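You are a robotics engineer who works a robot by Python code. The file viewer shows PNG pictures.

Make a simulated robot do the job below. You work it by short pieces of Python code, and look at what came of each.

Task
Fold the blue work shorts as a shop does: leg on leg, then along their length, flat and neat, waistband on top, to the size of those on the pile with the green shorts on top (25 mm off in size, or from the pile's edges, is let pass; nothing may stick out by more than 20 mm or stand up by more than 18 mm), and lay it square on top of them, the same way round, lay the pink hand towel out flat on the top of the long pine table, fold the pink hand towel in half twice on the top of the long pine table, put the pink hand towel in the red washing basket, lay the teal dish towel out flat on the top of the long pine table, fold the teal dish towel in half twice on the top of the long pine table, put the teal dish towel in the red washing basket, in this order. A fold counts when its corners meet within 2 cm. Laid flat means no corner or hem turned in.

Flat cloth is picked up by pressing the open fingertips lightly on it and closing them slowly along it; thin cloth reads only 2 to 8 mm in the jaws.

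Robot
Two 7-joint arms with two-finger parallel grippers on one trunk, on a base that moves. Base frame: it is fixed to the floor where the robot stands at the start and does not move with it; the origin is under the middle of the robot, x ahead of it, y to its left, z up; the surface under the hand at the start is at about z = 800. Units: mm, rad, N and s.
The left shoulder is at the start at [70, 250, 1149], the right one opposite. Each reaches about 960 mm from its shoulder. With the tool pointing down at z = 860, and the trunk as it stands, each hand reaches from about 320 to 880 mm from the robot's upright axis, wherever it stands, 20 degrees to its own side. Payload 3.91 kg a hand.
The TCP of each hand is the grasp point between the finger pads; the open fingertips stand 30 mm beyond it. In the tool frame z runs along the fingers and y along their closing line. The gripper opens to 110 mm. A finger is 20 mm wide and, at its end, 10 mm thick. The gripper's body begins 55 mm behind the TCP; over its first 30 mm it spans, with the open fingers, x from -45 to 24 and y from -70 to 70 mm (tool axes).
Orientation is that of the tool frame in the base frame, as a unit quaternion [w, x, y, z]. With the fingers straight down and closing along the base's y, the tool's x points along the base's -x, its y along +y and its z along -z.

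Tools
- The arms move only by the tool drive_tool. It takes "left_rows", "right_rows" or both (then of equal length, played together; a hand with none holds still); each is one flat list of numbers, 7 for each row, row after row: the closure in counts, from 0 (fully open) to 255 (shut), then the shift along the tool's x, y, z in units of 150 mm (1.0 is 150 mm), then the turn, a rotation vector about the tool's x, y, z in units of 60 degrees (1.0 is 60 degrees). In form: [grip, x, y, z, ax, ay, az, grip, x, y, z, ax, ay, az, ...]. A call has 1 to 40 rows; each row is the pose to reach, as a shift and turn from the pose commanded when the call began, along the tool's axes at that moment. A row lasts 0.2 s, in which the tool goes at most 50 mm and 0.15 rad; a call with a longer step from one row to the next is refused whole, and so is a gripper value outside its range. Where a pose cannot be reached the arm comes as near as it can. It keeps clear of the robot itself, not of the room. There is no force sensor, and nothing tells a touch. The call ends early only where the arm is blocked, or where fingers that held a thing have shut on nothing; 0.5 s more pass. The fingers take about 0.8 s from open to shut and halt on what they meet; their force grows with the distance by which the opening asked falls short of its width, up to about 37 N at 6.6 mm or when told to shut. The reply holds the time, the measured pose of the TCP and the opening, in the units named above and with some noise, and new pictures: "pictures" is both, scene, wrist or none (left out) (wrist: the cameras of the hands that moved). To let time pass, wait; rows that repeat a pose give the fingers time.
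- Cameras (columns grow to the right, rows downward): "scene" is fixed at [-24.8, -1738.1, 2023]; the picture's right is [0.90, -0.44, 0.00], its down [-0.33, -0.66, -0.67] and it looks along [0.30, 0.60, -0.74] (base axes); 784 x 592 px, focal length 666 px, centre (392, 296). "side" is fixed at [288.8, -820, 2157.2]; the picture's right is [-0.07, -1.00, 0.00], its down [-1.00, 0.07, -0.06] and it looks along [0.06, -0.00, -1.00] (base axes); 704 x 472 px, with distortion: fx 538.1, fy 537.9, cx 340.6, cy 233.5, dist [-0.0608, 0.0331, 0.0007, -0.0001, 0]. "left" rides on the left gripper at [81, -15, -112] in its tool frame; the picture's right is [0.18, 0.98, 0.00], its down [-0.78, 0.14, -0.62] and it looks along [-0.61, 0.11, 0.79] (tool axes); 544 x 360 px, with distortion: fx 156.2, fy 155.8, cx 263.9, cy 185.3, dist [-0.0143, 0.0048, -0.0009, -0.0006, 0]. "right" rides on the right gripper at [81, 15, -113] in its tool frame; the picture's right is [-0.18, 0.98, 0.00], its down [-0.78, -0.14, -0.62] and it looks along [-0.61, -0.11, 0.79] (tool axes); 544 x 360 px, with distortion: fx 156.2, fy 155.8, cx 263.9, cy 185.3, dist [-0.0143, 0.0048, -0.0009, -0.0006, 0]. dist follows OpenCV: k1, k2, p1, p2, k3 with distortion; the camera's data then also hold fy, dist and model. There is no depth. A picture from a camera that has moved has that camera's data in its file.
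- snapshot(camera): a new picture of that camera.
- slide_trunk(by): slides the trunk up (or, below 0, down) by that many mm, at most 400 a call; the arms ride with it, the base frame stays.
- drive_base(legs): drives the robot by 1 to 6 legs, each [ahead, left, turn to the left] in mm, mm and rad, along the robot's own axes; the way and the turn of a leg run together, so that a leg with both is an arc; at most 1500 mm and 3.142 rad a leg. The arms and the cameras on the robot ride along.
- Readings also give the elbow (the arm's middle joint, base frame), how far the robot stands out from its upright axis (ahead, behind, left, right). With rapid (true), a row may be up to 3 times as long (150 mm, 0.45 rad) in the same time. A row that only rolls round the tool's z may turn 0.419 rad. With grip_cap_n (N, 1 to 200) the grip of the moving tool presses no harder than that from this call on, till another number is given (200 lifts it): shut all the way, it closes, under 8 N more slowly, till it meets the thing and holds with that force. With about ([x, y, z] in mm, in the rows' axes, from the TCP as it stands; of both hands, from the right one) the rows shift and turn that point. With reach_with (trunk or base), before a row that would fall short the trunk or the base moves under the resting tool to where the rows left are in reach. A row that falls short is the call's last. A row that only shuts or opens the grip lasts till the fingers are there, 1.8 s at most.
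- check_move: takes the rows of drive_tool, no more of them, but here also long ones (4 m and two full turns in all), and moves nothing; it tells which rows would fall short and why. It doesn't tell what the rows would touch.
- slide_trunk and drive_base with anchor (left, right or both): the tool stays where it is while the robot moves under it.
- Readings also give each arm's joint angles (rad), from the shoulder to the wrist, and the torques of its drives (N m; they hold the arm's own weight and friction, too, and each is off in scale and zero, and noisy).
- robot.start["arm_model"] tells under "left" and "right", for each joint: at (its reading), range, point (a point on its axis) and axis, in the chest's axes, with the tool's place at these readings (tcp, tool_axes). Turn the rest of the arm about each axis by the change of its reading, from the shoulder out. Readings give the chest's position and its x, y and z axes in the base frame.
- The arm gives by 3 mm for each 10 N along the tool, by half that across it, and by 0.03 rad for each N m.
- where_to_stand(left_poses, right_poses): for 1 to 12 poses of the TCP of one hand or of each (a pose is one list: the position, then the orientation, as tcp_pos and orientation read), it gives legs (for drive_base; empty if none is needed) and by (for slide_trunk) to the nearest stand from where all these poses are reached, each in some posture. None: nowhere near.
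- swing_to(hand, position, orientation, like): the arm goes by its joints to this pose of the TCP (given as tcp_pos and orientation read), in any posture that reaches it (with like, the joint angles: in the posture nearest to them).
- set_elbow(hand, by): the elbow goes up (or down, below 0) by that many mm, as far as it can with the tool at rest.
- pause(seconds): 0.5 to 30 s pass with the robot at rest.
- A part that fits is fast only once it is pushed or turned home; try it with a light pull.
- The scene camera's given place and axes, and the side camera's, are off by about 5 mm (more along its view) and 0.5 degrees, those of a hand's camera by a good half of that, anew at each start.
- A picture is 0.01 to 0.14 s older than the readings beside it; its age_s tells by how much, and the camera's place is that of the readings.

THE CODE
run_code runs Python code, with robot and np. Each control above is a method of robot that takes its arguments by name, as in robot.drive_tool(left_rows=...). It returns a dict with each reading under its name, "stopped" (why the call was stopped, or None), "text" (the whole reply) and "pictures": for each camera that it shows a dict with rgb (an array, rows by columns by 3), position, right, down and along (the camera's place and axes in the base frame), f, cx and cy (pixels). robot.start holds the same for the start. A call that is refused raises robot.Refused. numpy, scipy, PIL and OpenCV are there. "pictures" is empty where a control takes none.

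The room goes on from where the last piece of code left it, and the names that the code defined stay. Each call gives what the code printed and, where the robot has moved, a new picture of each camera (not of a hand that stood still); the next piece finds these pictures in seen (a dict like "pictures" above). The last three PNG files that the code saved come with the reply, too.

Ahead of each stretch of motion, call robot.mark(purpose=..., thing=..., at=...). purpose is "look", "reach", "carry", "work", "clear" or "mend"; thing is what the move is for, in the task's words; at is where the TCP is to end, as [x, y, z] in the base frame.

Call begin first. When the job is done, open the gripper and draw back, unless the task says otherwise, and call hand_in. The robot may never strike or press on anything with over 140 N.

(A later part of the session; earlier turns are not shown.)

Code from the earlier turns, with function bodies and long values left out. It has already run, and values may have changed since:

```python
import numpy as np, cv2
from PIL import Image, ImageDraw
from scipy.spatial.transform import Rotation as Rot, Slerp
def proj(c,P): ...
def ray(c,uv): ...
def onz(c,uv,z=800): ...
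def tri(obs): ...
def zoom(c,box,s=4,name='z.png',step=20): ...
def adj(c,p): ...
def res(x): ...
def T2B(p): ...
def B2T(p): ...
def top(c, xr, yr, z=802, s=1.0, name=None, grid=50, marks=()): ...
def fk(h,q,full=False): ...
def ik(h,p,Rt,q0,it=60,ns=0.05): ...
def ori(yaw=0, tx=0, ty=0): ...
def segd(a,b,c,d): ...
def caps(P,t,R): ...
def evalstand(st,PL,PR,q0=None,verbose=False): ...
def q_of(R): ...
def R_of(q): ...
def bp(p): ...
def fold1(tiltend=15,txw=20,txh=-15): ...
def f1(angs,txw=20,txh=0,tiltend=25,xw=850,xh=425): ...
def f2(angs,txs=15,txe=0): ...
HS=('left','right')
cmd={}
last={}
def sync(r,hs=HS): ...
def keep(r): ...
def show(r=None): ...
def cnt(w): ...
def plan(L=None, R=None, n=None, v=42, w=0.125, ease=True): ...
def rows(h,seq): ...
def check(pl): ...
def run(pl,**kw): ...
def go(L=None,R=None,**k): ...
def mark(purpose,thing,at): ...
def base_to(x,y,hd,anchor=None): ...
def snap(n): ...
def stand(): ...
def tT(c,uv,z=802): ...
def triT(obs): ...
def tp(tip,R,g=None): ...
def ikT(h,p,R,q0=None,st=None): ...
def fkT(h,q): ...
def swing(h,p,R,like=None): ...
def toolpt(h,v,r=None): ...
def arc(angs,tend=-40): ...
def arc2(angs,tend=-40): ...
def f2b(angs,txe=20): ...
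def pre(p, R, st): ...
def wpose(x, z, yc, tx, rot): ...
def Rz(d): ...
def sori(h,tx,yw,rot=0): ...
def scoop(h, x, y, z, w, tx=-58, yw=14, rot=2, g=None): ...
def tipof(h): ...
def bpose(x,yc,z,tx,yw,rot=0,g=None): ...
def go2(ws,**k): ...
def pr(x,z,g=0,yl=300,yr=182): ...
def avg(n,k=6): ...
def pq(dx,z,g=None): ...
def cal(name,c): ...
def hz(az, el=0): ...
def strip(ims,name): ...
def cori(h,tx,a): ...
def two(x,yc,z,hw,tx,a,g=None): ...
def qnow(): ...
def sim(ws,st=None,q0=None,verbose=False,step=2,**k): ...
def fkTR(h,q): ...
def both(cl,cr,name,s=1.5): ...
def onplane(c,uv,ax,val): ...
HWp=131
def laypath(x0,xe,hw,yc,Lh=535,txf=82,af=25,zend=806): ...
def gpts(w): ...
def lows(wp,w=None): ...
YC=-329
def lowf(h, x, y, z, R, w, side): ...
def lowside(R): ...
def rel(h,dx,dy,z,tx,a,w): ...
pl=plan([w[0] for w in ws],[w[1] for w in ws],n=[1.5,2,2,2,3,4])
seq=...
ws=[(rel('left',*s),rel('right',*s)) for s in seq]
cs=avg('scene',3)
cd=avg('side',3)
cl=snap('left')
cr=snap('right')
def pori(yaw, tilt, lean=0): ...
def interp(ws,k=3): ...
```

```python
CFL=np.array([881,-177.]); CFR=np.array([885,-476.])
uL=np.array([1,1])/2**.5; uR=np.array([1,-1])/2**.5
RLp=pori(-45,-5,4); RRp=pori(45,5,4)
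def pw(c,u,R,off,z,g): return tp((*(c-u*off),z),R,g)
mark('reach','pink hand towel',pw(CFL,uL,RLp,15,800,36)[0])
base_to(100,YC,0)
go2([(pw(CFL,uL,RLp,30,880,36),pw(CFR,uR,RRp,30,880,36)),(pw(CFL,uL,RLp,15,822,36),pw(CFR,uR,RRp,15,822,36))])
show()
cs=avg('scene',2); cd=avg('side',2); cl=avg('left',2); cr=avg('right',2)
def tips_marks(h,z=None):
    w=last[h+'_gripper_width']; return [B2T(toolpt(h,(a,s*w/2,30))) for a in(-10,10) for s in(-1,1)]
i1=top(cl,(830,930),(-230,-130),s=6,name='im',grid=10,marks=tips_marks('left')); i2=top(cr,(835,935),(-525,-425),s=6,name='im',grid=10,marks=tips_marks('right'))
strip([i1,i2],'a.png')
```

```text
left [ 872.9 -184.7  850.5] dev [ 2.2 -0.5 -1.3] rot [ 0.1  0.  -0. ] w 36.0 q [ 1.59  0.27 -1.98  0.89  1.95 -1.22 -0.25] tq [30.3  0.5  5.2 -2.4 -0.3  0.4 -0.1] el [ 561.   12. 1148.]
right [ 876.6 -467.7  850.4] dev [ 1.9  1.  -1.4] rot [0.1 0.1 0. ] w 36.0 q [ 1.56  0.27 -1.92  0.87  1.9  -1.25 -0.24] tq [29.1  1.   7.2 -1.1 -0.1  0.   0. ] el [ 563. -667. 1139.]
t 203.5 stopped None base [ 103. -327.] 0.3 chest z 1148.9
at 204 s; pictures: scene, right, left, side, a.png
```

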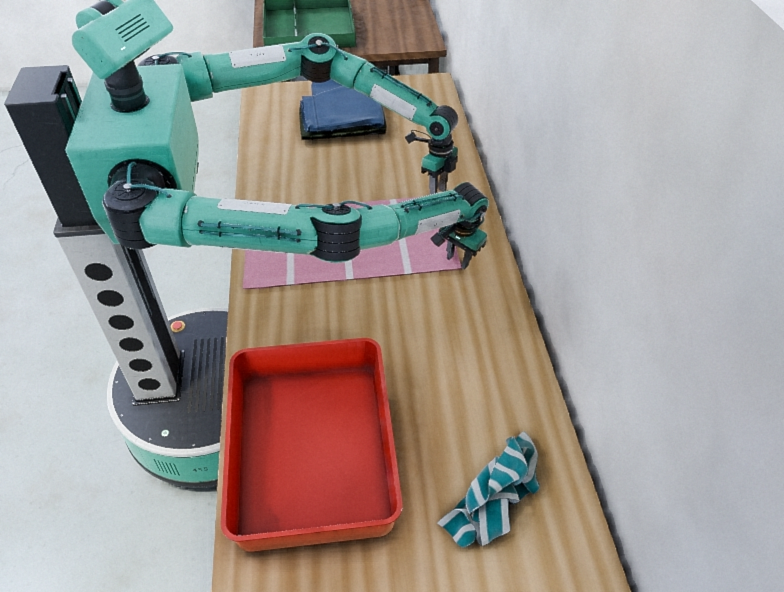

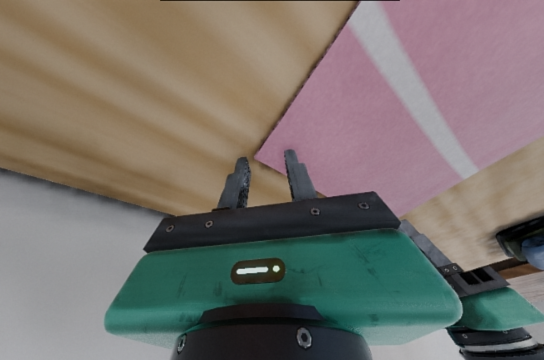

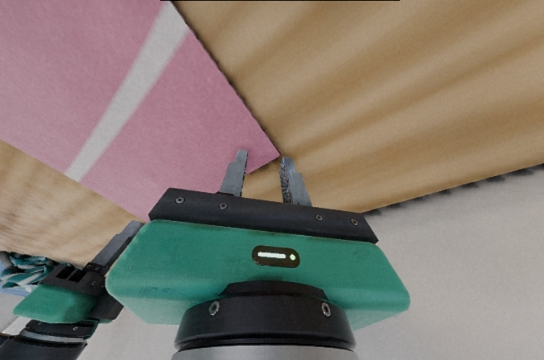

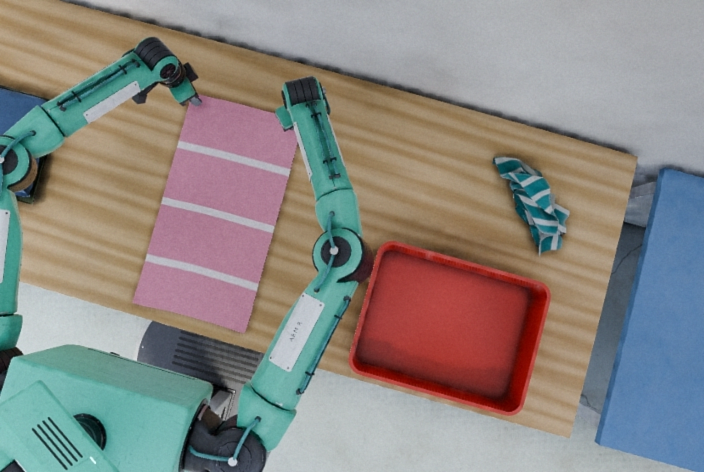

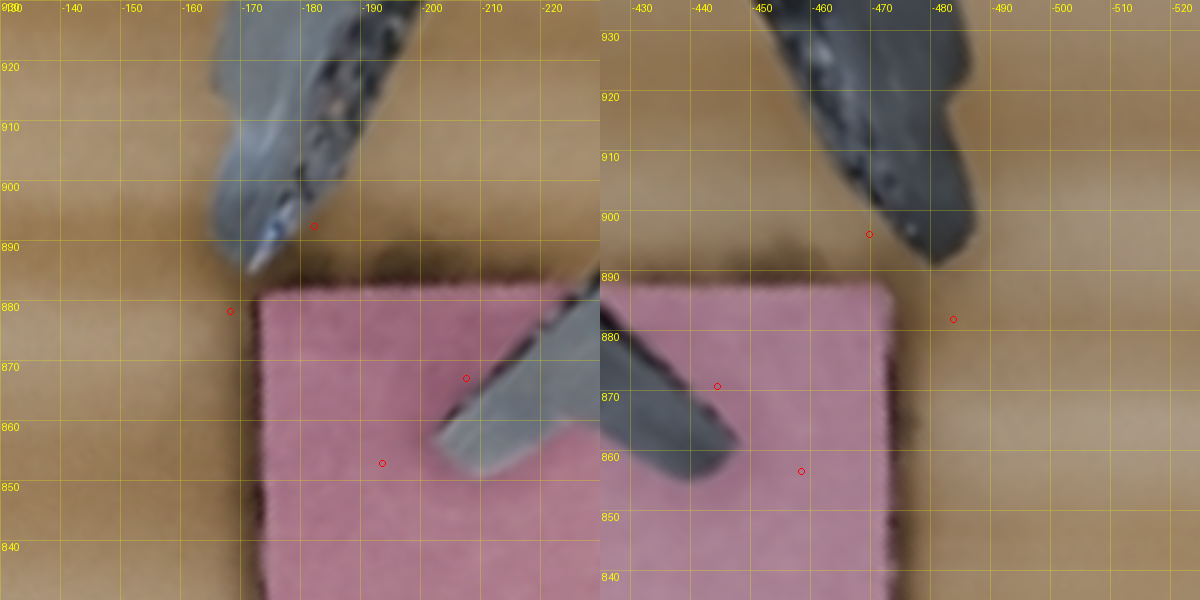

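```python
CFL=np.array([880.5,-173.]); CFR=np.array([886.5,-474.])
def pw2(off,z,g): return (pw(CFL,uL,RLp,off,z,g),pw(CFR,uR,RRp,off,z,g))
go2([pw2(15,800.3,36)],n=[3])
show()
go2([pw2(15+9,800.3,18)],n=[4],grip_cap_n=12)
show()
cl=avg('left',2); cr=avg('right',2)
def tipview(cl,cr,name,s=7,box=(205,110,325,215)):
    ims=[Image.fromarray(c['rgb']).crop(box).resize(((box[2]-box[0])*s,(box[3]-box[1])*s),Image.BICUBIC) for c in(cl,cr)]
    strip(ims,name)
tipview(cl,cr,'a.png')
```

```text
left [ 872.4 -181.6  832.3] dev [ 2.1 -1.4  2.2] rot [ 0.  -0.1 -0.2] w 36.0 q [ 1.56  0.27 -1.98  0.87  1.94 -1.2  -0.26] tq [24.4  1.2  2.6 -2.5 -0.8  0.1 -0.1] el [ 562.   10. 1135.]
right [ 878.2 -466.4  832.1] dev [1.9 0.3 2. ] rot [-0.   0.   0.1] w 36.0 q [ 1.54  0.24 -1.95  0.83  1.92 -1.22 -0.26] tq [24.8  1.6  5.3 -1.3 -0.6 -0.   0. ] el [ 564. -657. 1129.]
t 204.6 stopped None base [ 103. -327.] 0.3 chest z 1147.9
left [ 866.1 -187.   831.7] dev [ 2.2 -0.4  1.6] rot [-0.2  0.1 -0.1] w 19.9 q [ 1.56  0.28 -1.98  0.91  1.93 -1.19 -0.23] tq [25.2  0.3  3.6 -1.5 -0.7  0.3 -0.1] el [ 560.   14. 1137.]
right [ 872.6 -459.5  831.8] dev [2.7 0.9 1.7] rot [-0.1 -0.3  0. ] w 21.7 q [ 1.55  0.25 -1.95  0.87  1.91 -1.21 -0.23] tq [24.1  0.1  5.5  0.4  0.1 -0.   0.1] el [ 565. -661. 1131.]
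t 205.9 stopped None base [ 103. -327.] 0.3 chest z 1147.7
at 206 s; pictures: scene, right, left, side, a.png
```

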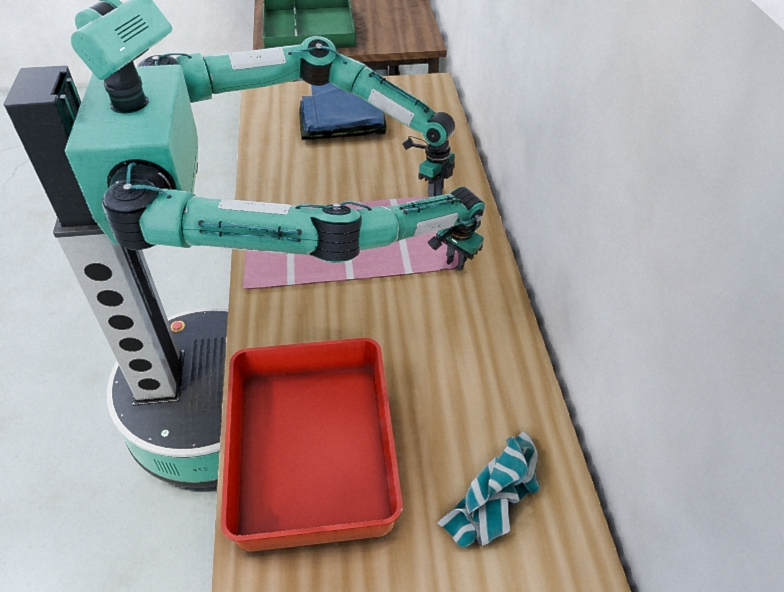

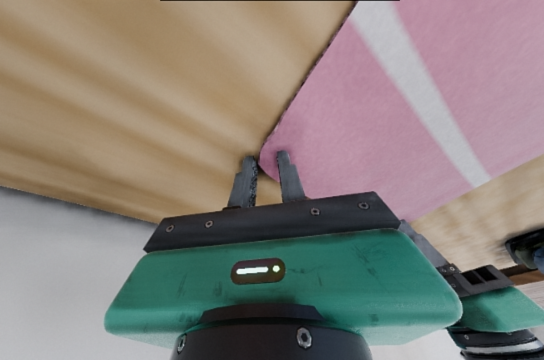

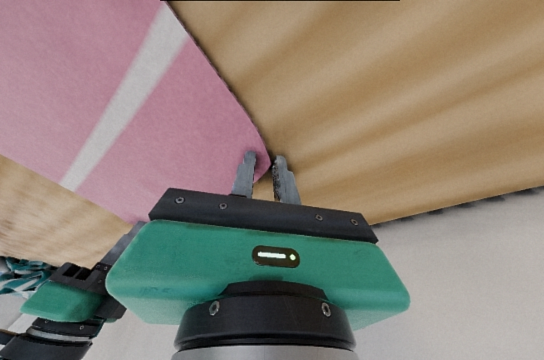

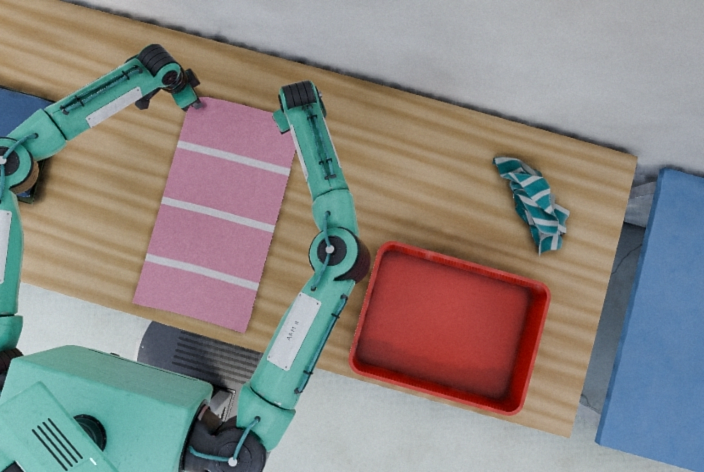

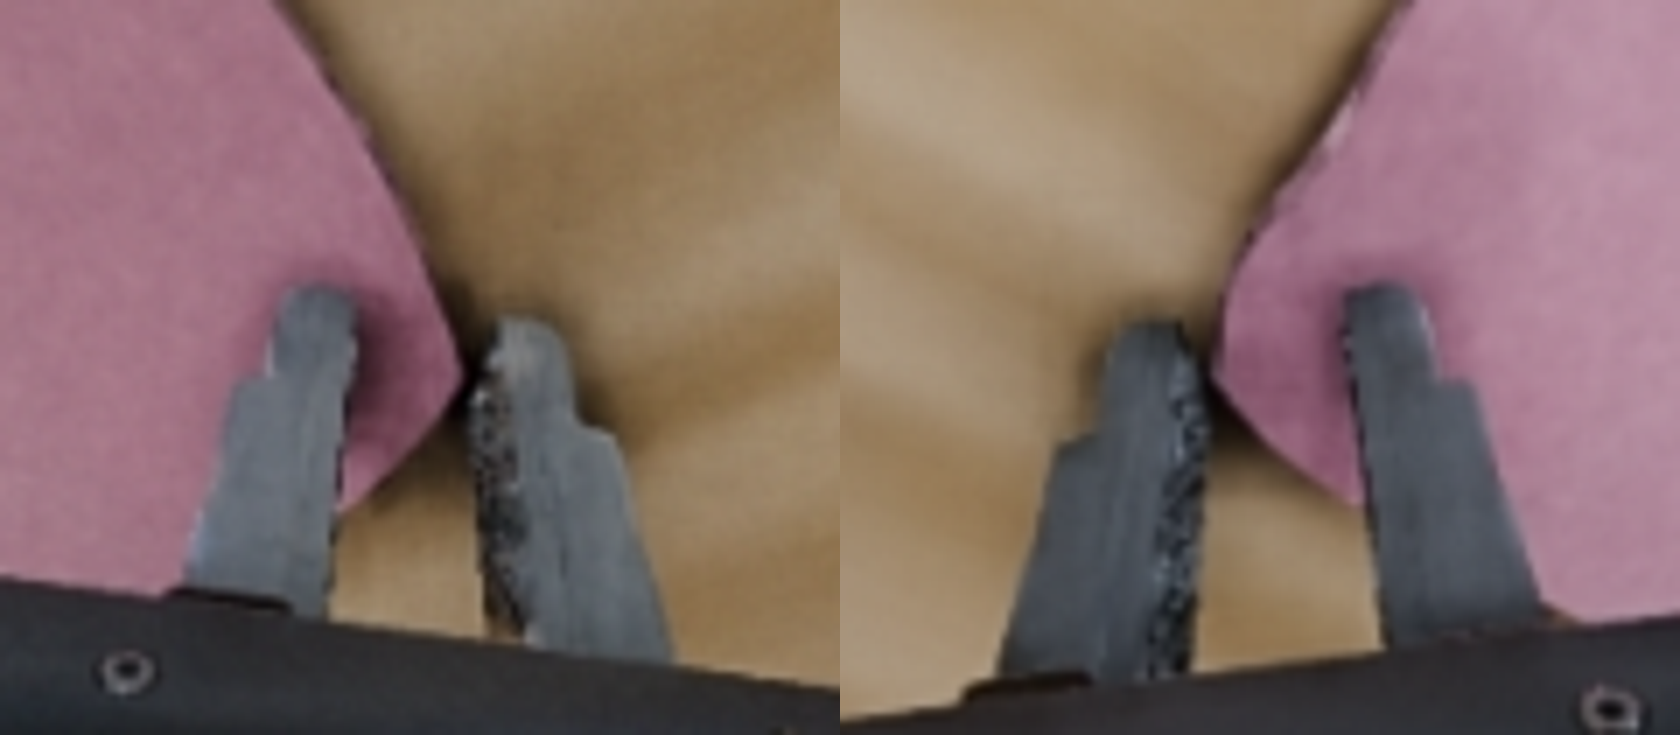

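```python
cs=avg('scene',3); cd=avg('side',3)
i1=top(cl,(780,930),(-280,-130),s=5,name='im',grid=10,marks=tips_marks('left')); i2=top(cr,(780,930),(-520,-370),s=5,name='im',grid=10,marks=tips_marks('right'))
strip([i1,i2],'a.png')
zoom(cd,(160,70,330,180),7,'b.png',10); zoom(cs,(400,170,500,285),9,'c.png',10)
```

```text
at 206 s; pictures: a.png, b.png, c.png
```

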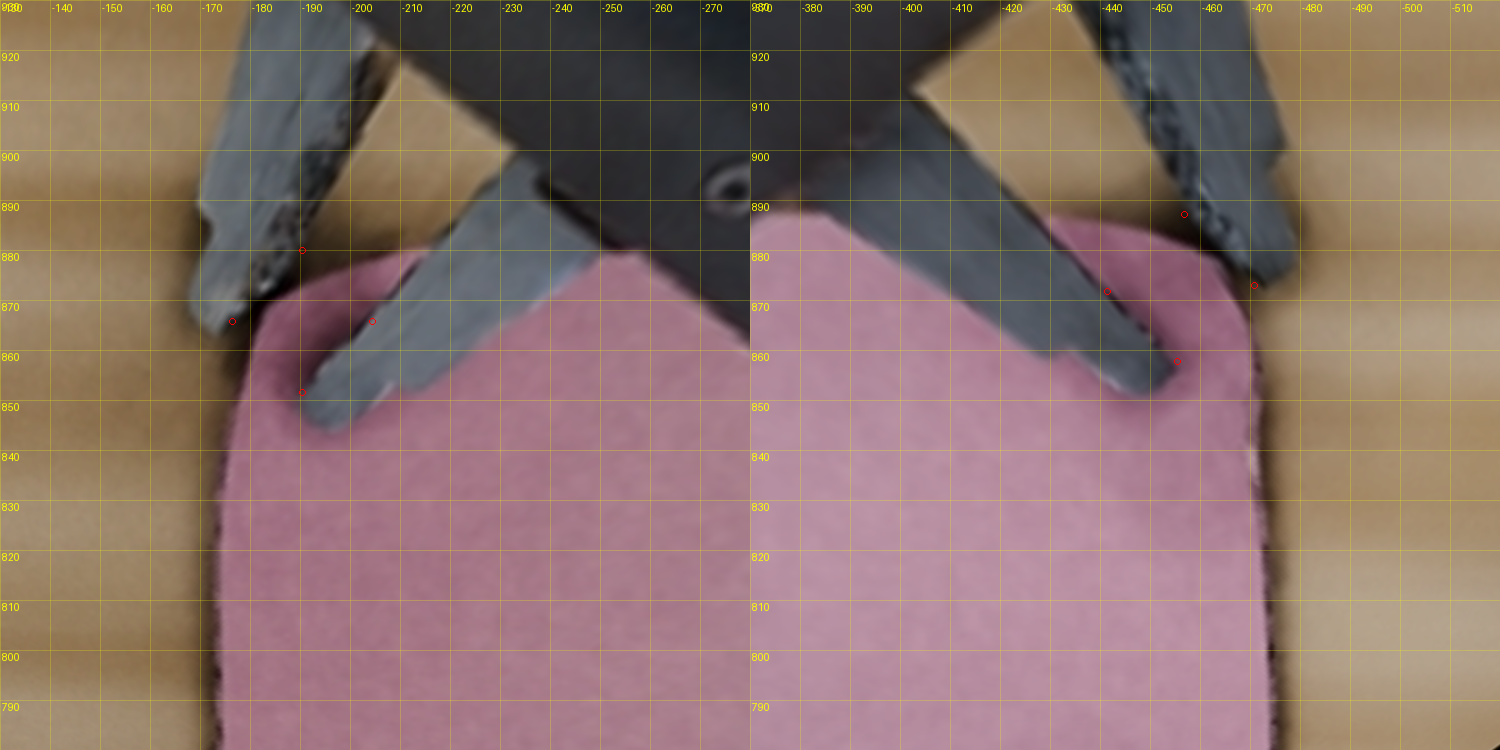

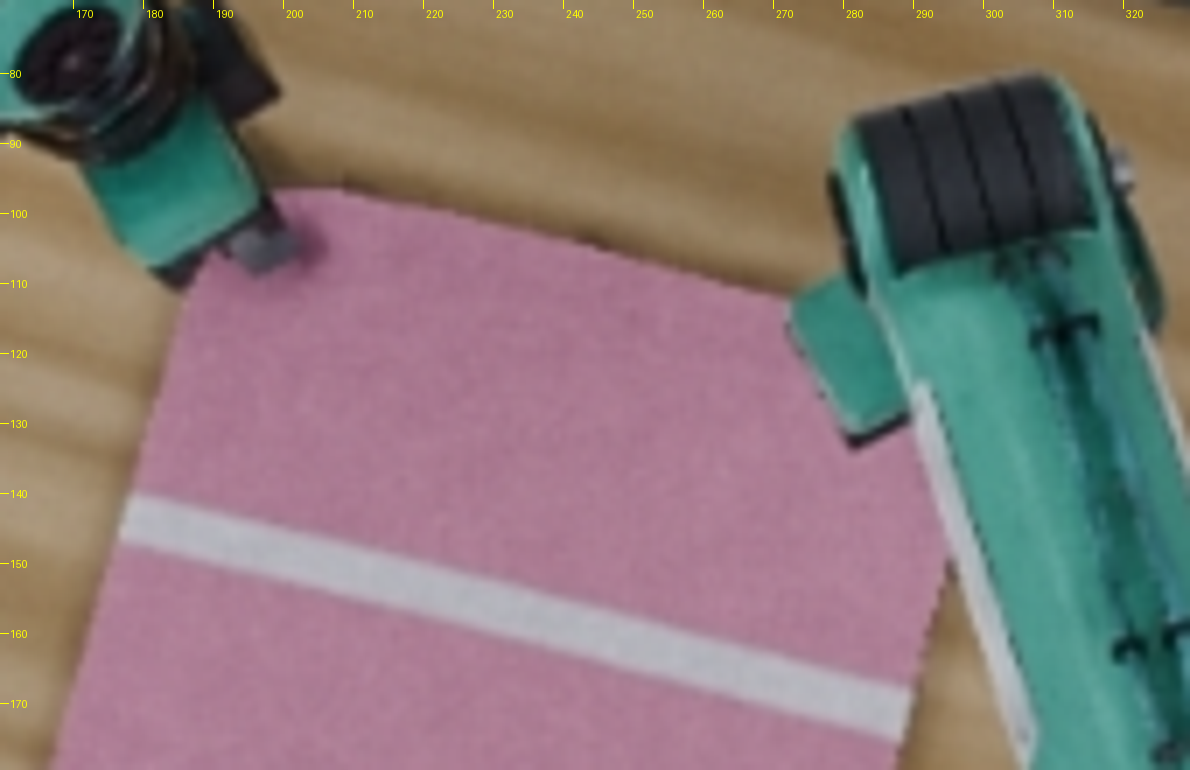

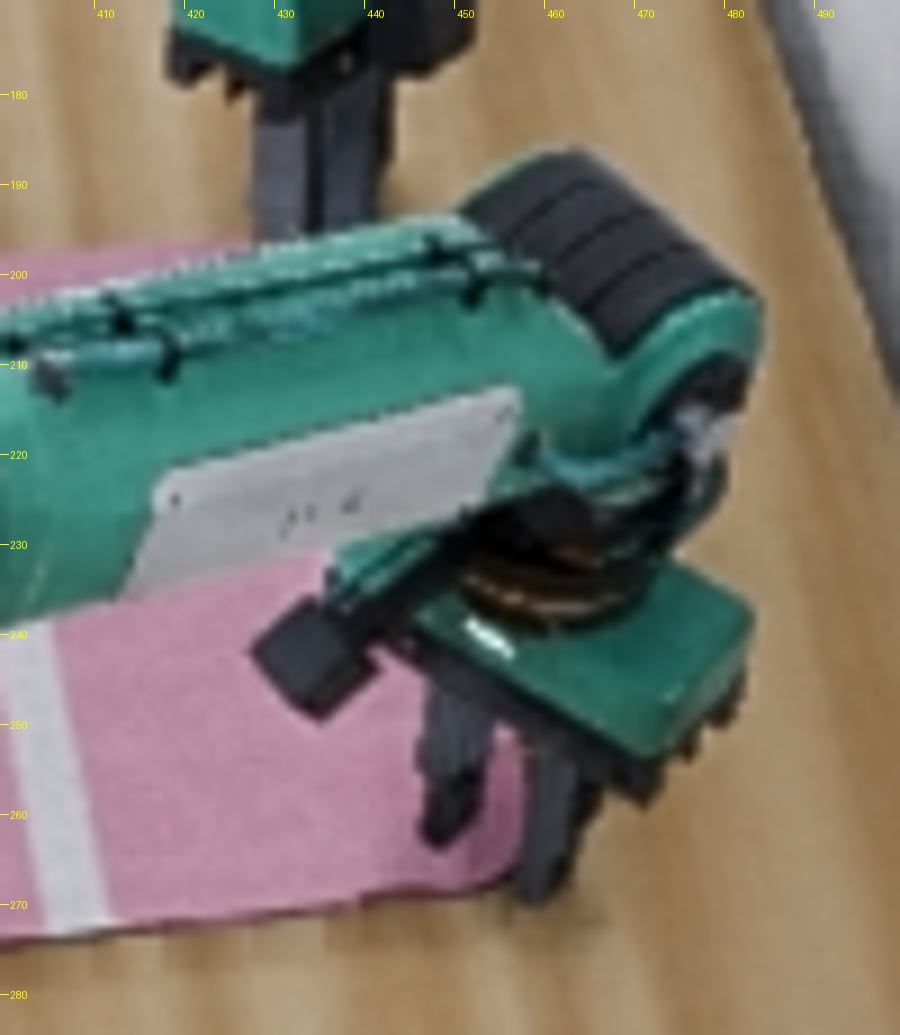

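```python
def inn(tilt,w,z=800.2,d=33):
    return (lowf('left',*(CFL-uL*d),z,pori(-45,-tilt,4),w,-1),lowf('right',*(CFR-uR*d),z,pori(45,tilt,4),w,1))
go2([inn(-7,13)],n=[3])
show()
cl=avg('left',2); cr=avg('right',2); cs=avg('scene',2)
tipview(cl,cr,'a.png'); zoom(cs,(420,220,490,285),12,'c.png',10)
```

```text
left [ 859.9 -192.8  834.2] dev [2.2 0.  1.6] rot [-0.3  0.2 -0.1] w 11.2 q [ 1.65  0.27 -2.11  1.08  1.78 -1.08 -0.02] tq [25.2 -1.2  3.9 -1.8 -0.4  0.2 -0. ] el [ 560.   11. 1168.]
right [ 866.5 -453.4  834.3] dev [2.8 0.7 1.7] rot [ 0.   0.1 -0. ] w 12.9 q [ 1.62  0.25 -2.05  1.04  1.73 -1.11 -0.01] tq [24.3 -0.2  5.6 -0.2 -0.  -0.1  0. ] el [ 565. -661. 1157.]
t 207.0 stopped None base [ 103. -327.] 0.3 chest z 1148.4
at 207 s; pictures: scene, right, left, side, a.png, c.png
```

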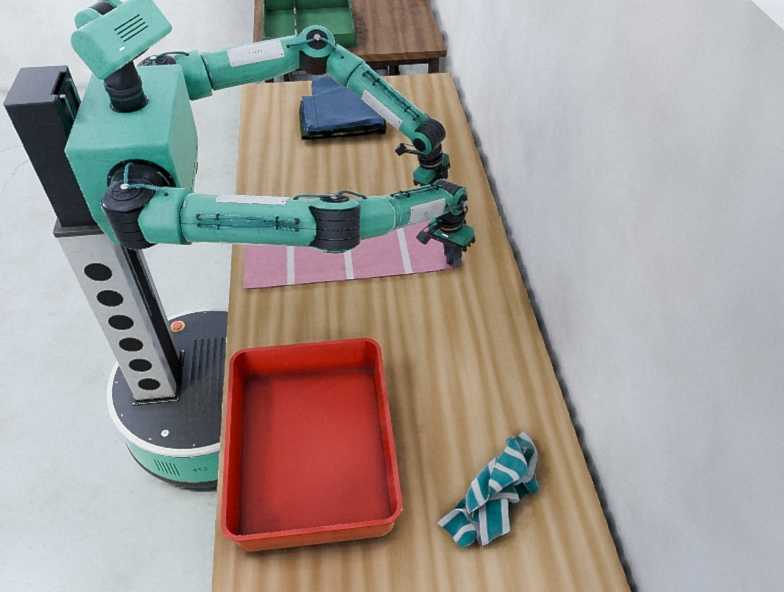

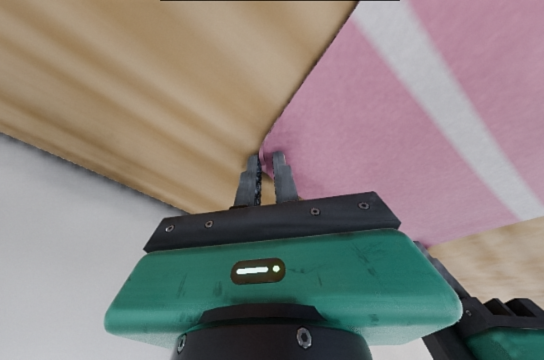

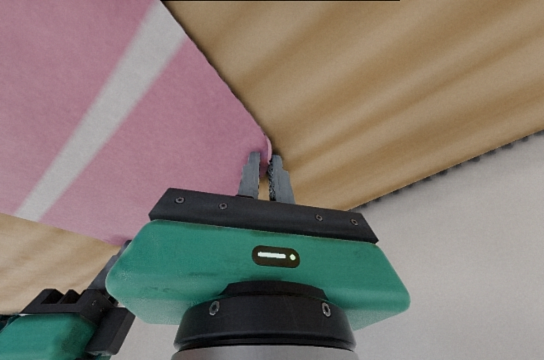

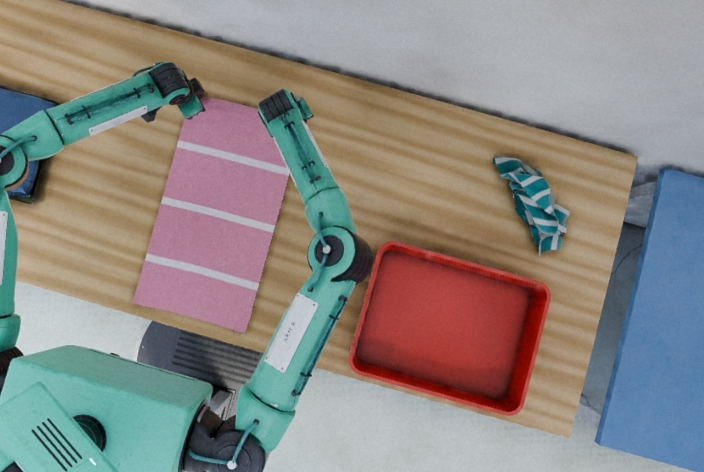

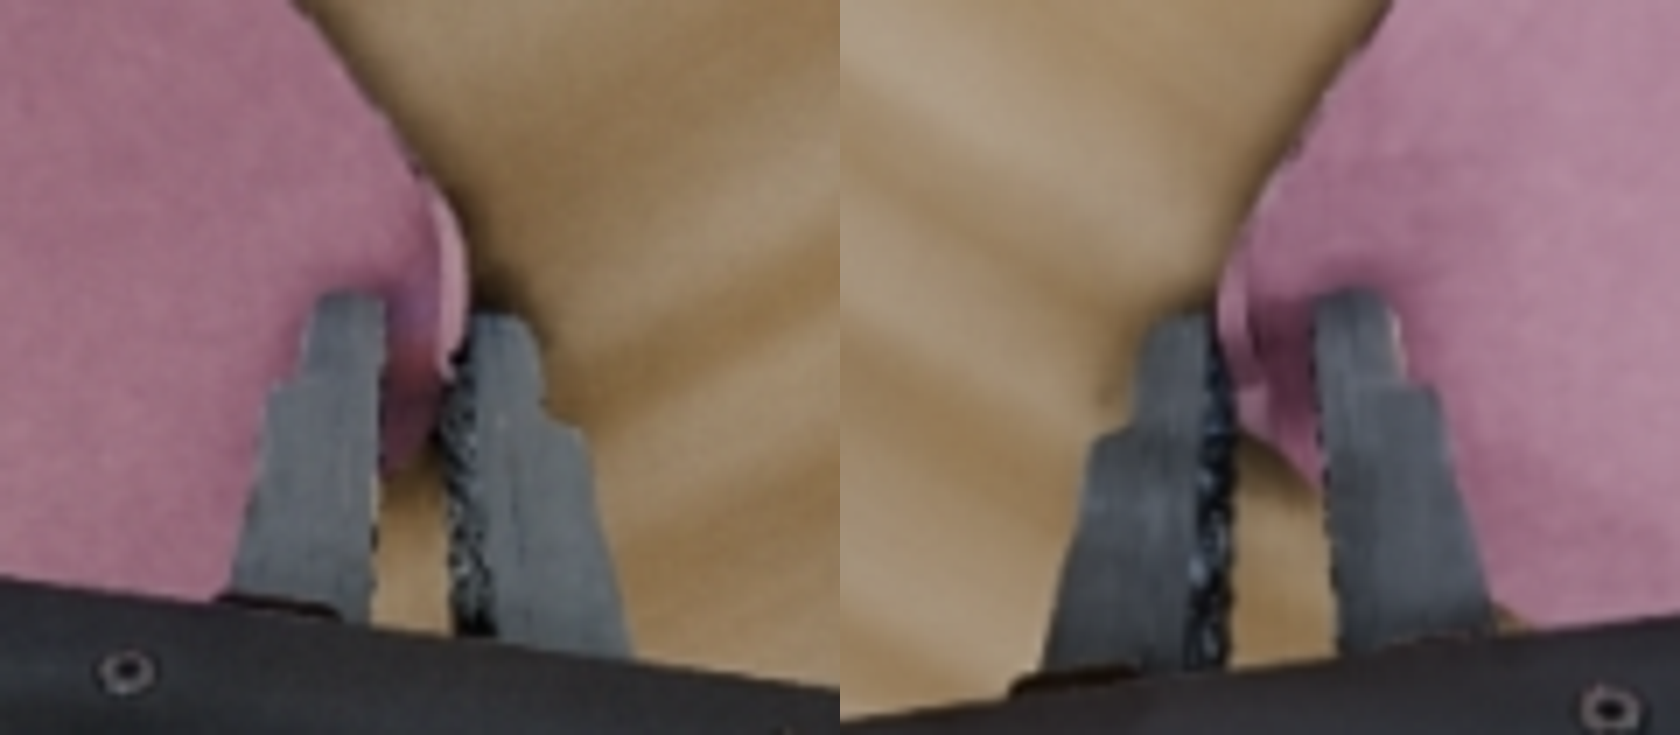

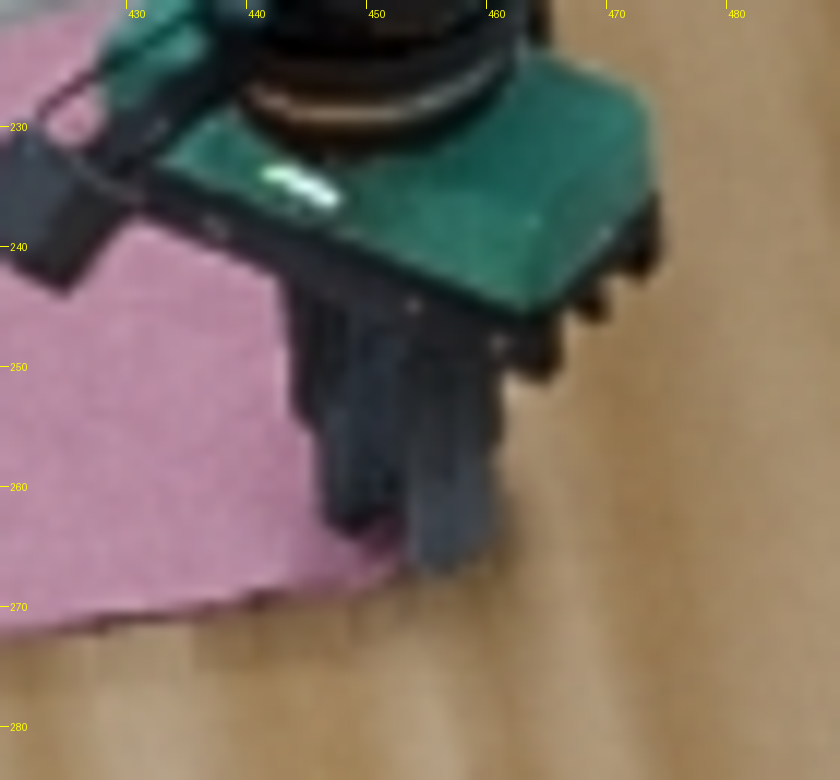

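```python
c4=inn(-5,5); c4=tuple((p,R,0) for p,R,g in c4)
go2([c4],n=[2],grip_cap_n=12); go2([c4],n=[1])
show()
cl=avg('left',2); cr=avg('right',2); tipview(cl,cr,'a.png')
print(tipof('left'),tipof('right'))
```

```text
left [ 857.6 -195.4  833.5] dev [ 2.  -0.5  1.7] rot [ 0.2 -0.1 -0.1] w 4.5 q [ 1.64  0.27 -2.1   1.07  1.79 -1.09 -0.04] tq [25.  -0.2  4.3 -2.1 -0.5  0.5 -0.1] el [ 561.   11. 1165.]
right [ 864.4 -451.2  833.5] dev [2.7 0.8 1.7] rot [ 0.1 -0.1  0. ] w 3.1 q [ 1.61  0.26 -2.04  1.03  1.75 -1.12 -0.04] tq [24.1 -0.2  5.7  0.3  0.  -0.2  0. ] el [ 564. -662. 1153.]
t 208.7 stopped None base [ 103. -327.] 0.3 chest z 1148.4
[ 858.92651629 -194.57348371  801.98435708] [ 864.92651629 -452.42651629  801.98435708]
at 209 s; pictures: scene, right, left, side, a.png
```

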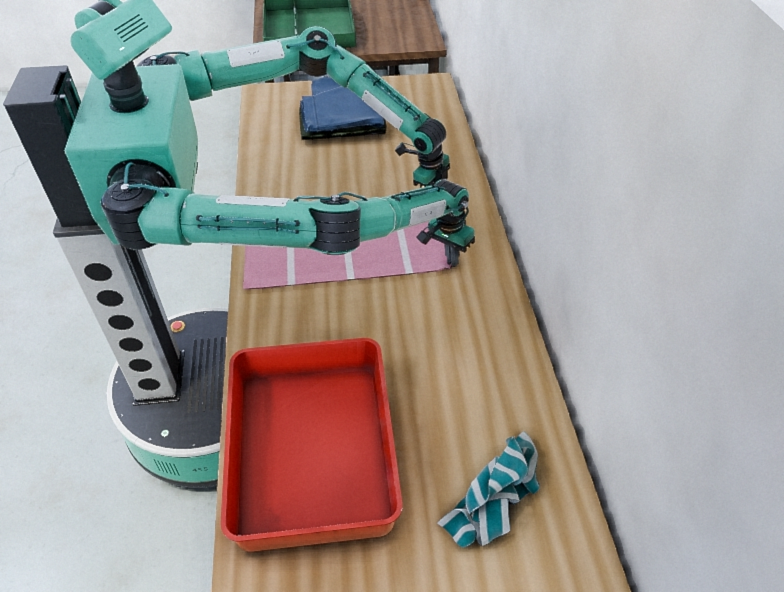

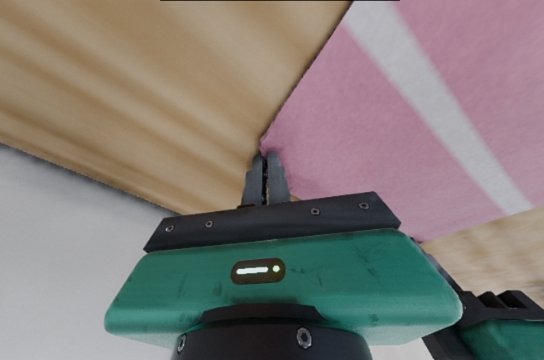

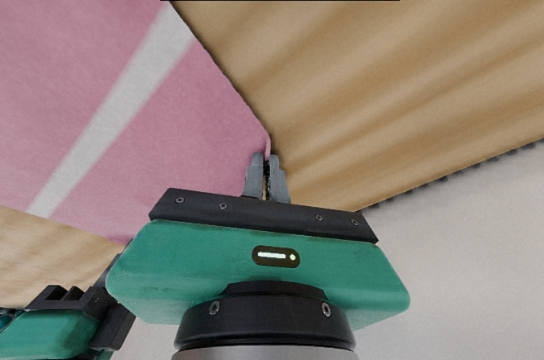

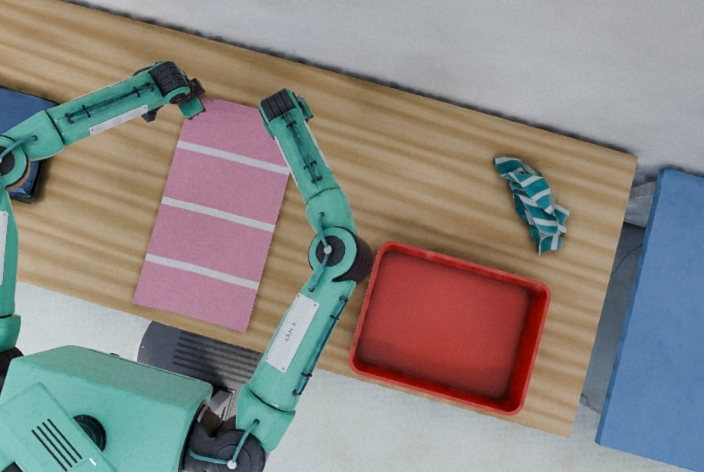

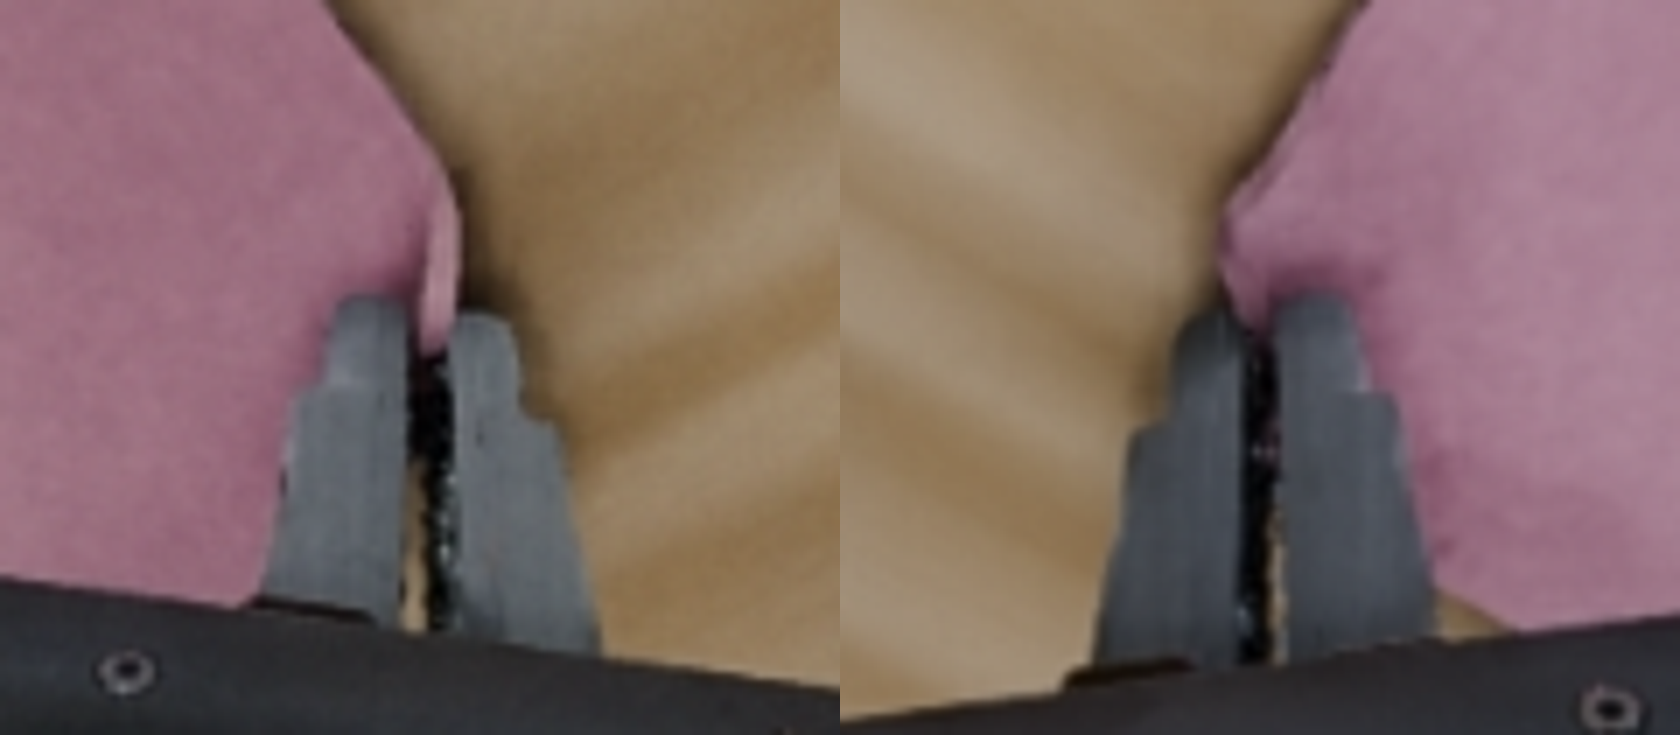

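```python
def sl(Ra,Rb,s): return Slerp([0,1],Rot.from_matrix([Ra,Rb]))(s).as_matrix()
Ra={h:cmd[h][1] for h in HS}
def fw(x,z,s,hw,yc): return tuple(tp((x+d,yc+sg*hw,z),sl(Ra[h],cori(h,4,33),s),None) for h,sg,d in(('left',1,-3),('right',-1,3)))
ws=[fw(852,822,0.04,130,-323.5),fw(790,882,0.3,132,-324.5),fw(700,968,0.68,133,-326),fw(612,1045,1,133,-327.5)]
print(sim(ws,v=28,w=.1))
mark('work','pink hand towel',two(338,-332,813,133,42,30)[0][0])
go2(ws,v=28,w=.1)
show()
cl=snap('left'); cr=snap('right'); both(cl,cr,'a.png'); tipview(cl,cr,'b.png')
```

```text
(0, 121, np.float64(0.47), 283)
left [ 609.4 -178.6 1068.8] dev [ 2.2 -0.5 -1.3] rot [-0.3 -0.1 -0.2] w 4.5 q [ 1.94  0.97 -1.79  2.06  2.05 -1.02 -0.6 ] tq [16.8 -4.   8.  -1.8 -0.1  0.8 -0.2] el [ 398.  240. 1231.]
right [ 615.3 -477.1 1069.3] dev [ 2.1 -0.3 -0.8] rot [ 0.  -0.1 -0.2] w 2.8 q [ 1.9   0.96 -1.74  2.05  2.02 -1.04 -0.58] tq [17.7 -2.9  9.4 -1.   0.2  0.3 -0. ] el [ 406. -896. 1223.]
t 212.0 stopped None base [ 103. -327.] 0.3 chest z 1147.8
at 212 s; pictures: scene, right, left, side, a.png, b.png
```

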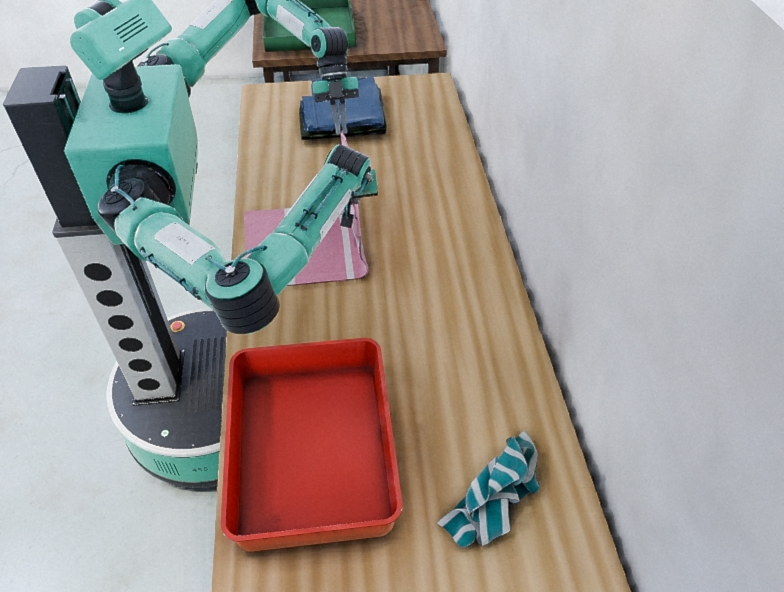

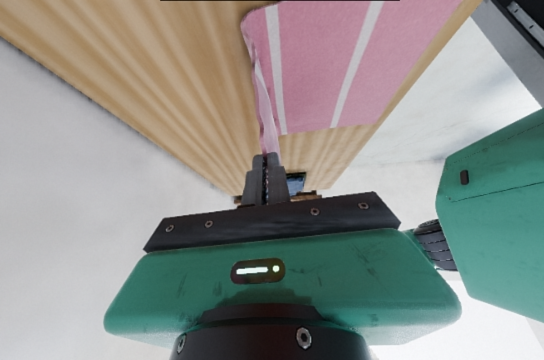

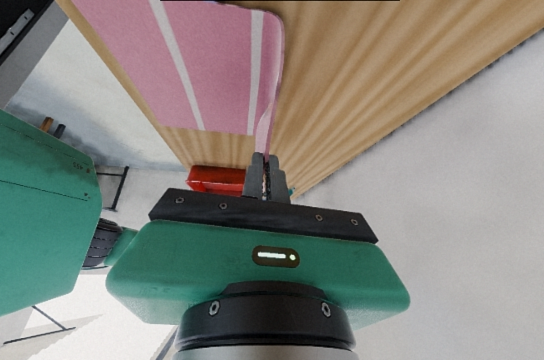

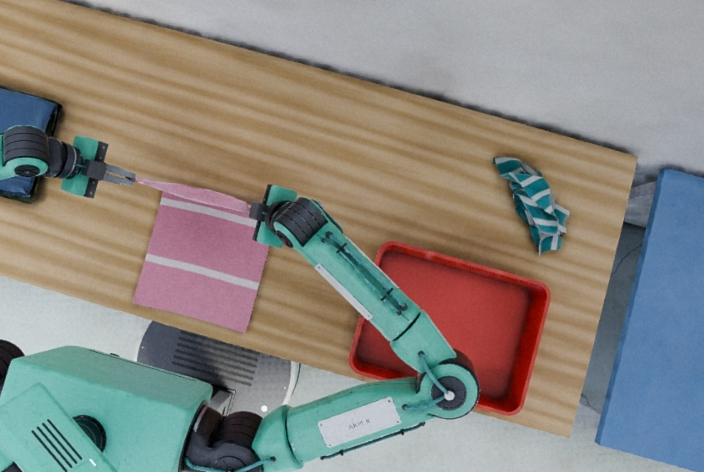

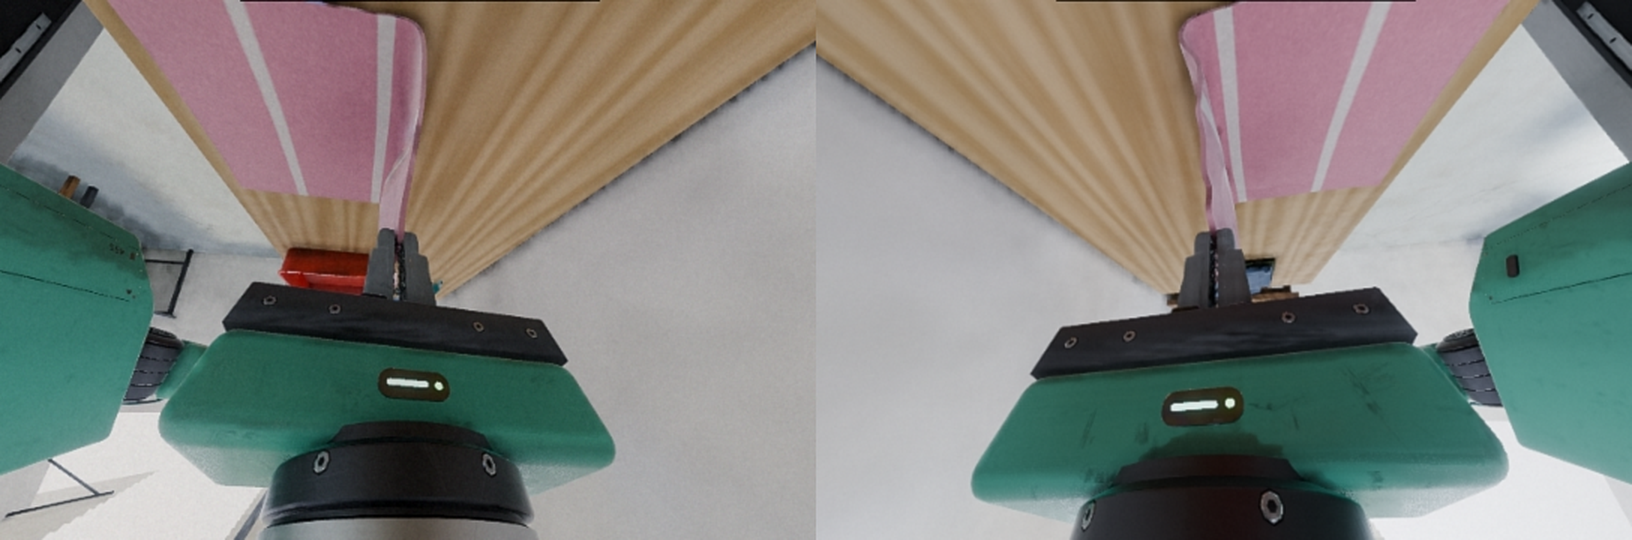

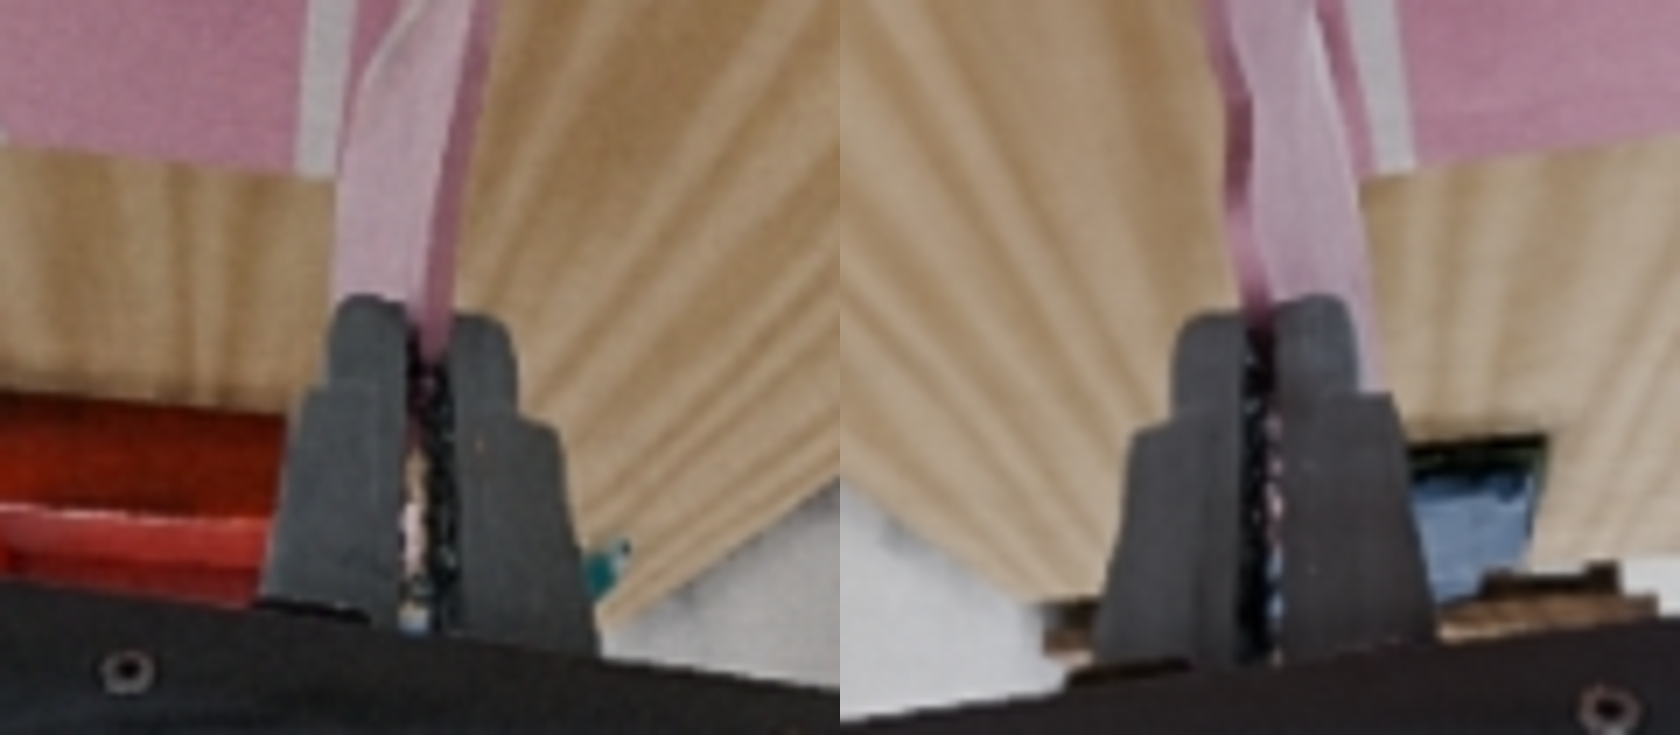

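```python
base_to(-95,-331,0,anchor='both')
def fd(x,z,tx,a,hw,yc): return tuple(tp((x+d,yc+sg*hw,z),cori(h,tx,a),None) for h,sg,d in(('left',1,-3),('right',-1,3)))
ws=[fd(520,975,20,33,133,-329),fd(420,888,36,31,133,-330.5),fd(358,832,42,30,133,-331.5)]
print(sim(ws,v=26,w=.1))
go2(ws,v=26,w=.1)
show()
cs=avg('scene',2); cd=avg('side',2); cl=snap('left'); cr=snap('right')
top(cd,(270,700),(-560,-100),s=2.2,name='a.png',z=805); top(cs,(270,700),(-560,-100),s=2.2,name='b.png',z=805); tipview(cl,cr,'c.png',4,(160,40,370,220))
```

```text
(0, 276, np.float64(0.08), 167)
left [ 337.4 -183.4  851.8] dev [-0.2  0.1  0.5] rot [-0.2 -0.2 -0.1] w 4.5 q [ 1.27  1.09 -1.92  2.44  0.16 -0.78  0.14] tq [11.7  4.6  5.4  5.5 -1.   0.4 -0.1] el [ 169.  262. 1083.]
right [ 343.4 -480.1  851.5] dev [-0.2 -0.6  0.2] rot [ 0.2 -0.   0.1] w 2.8 q [ 1.23  1.07 -1.86  2.42  0.2  -0.78  0.09] tq [13.3  5.3  7.   5.5 -0.7  0.3 -0. ] el [ 165. -927. 1074.]
t 221.9 stopped None base [ -93. -334.] -0.3 chest z 1148.2
at 222 s; pictures: scene, right, left, side, a.png, b.png, c.png
```

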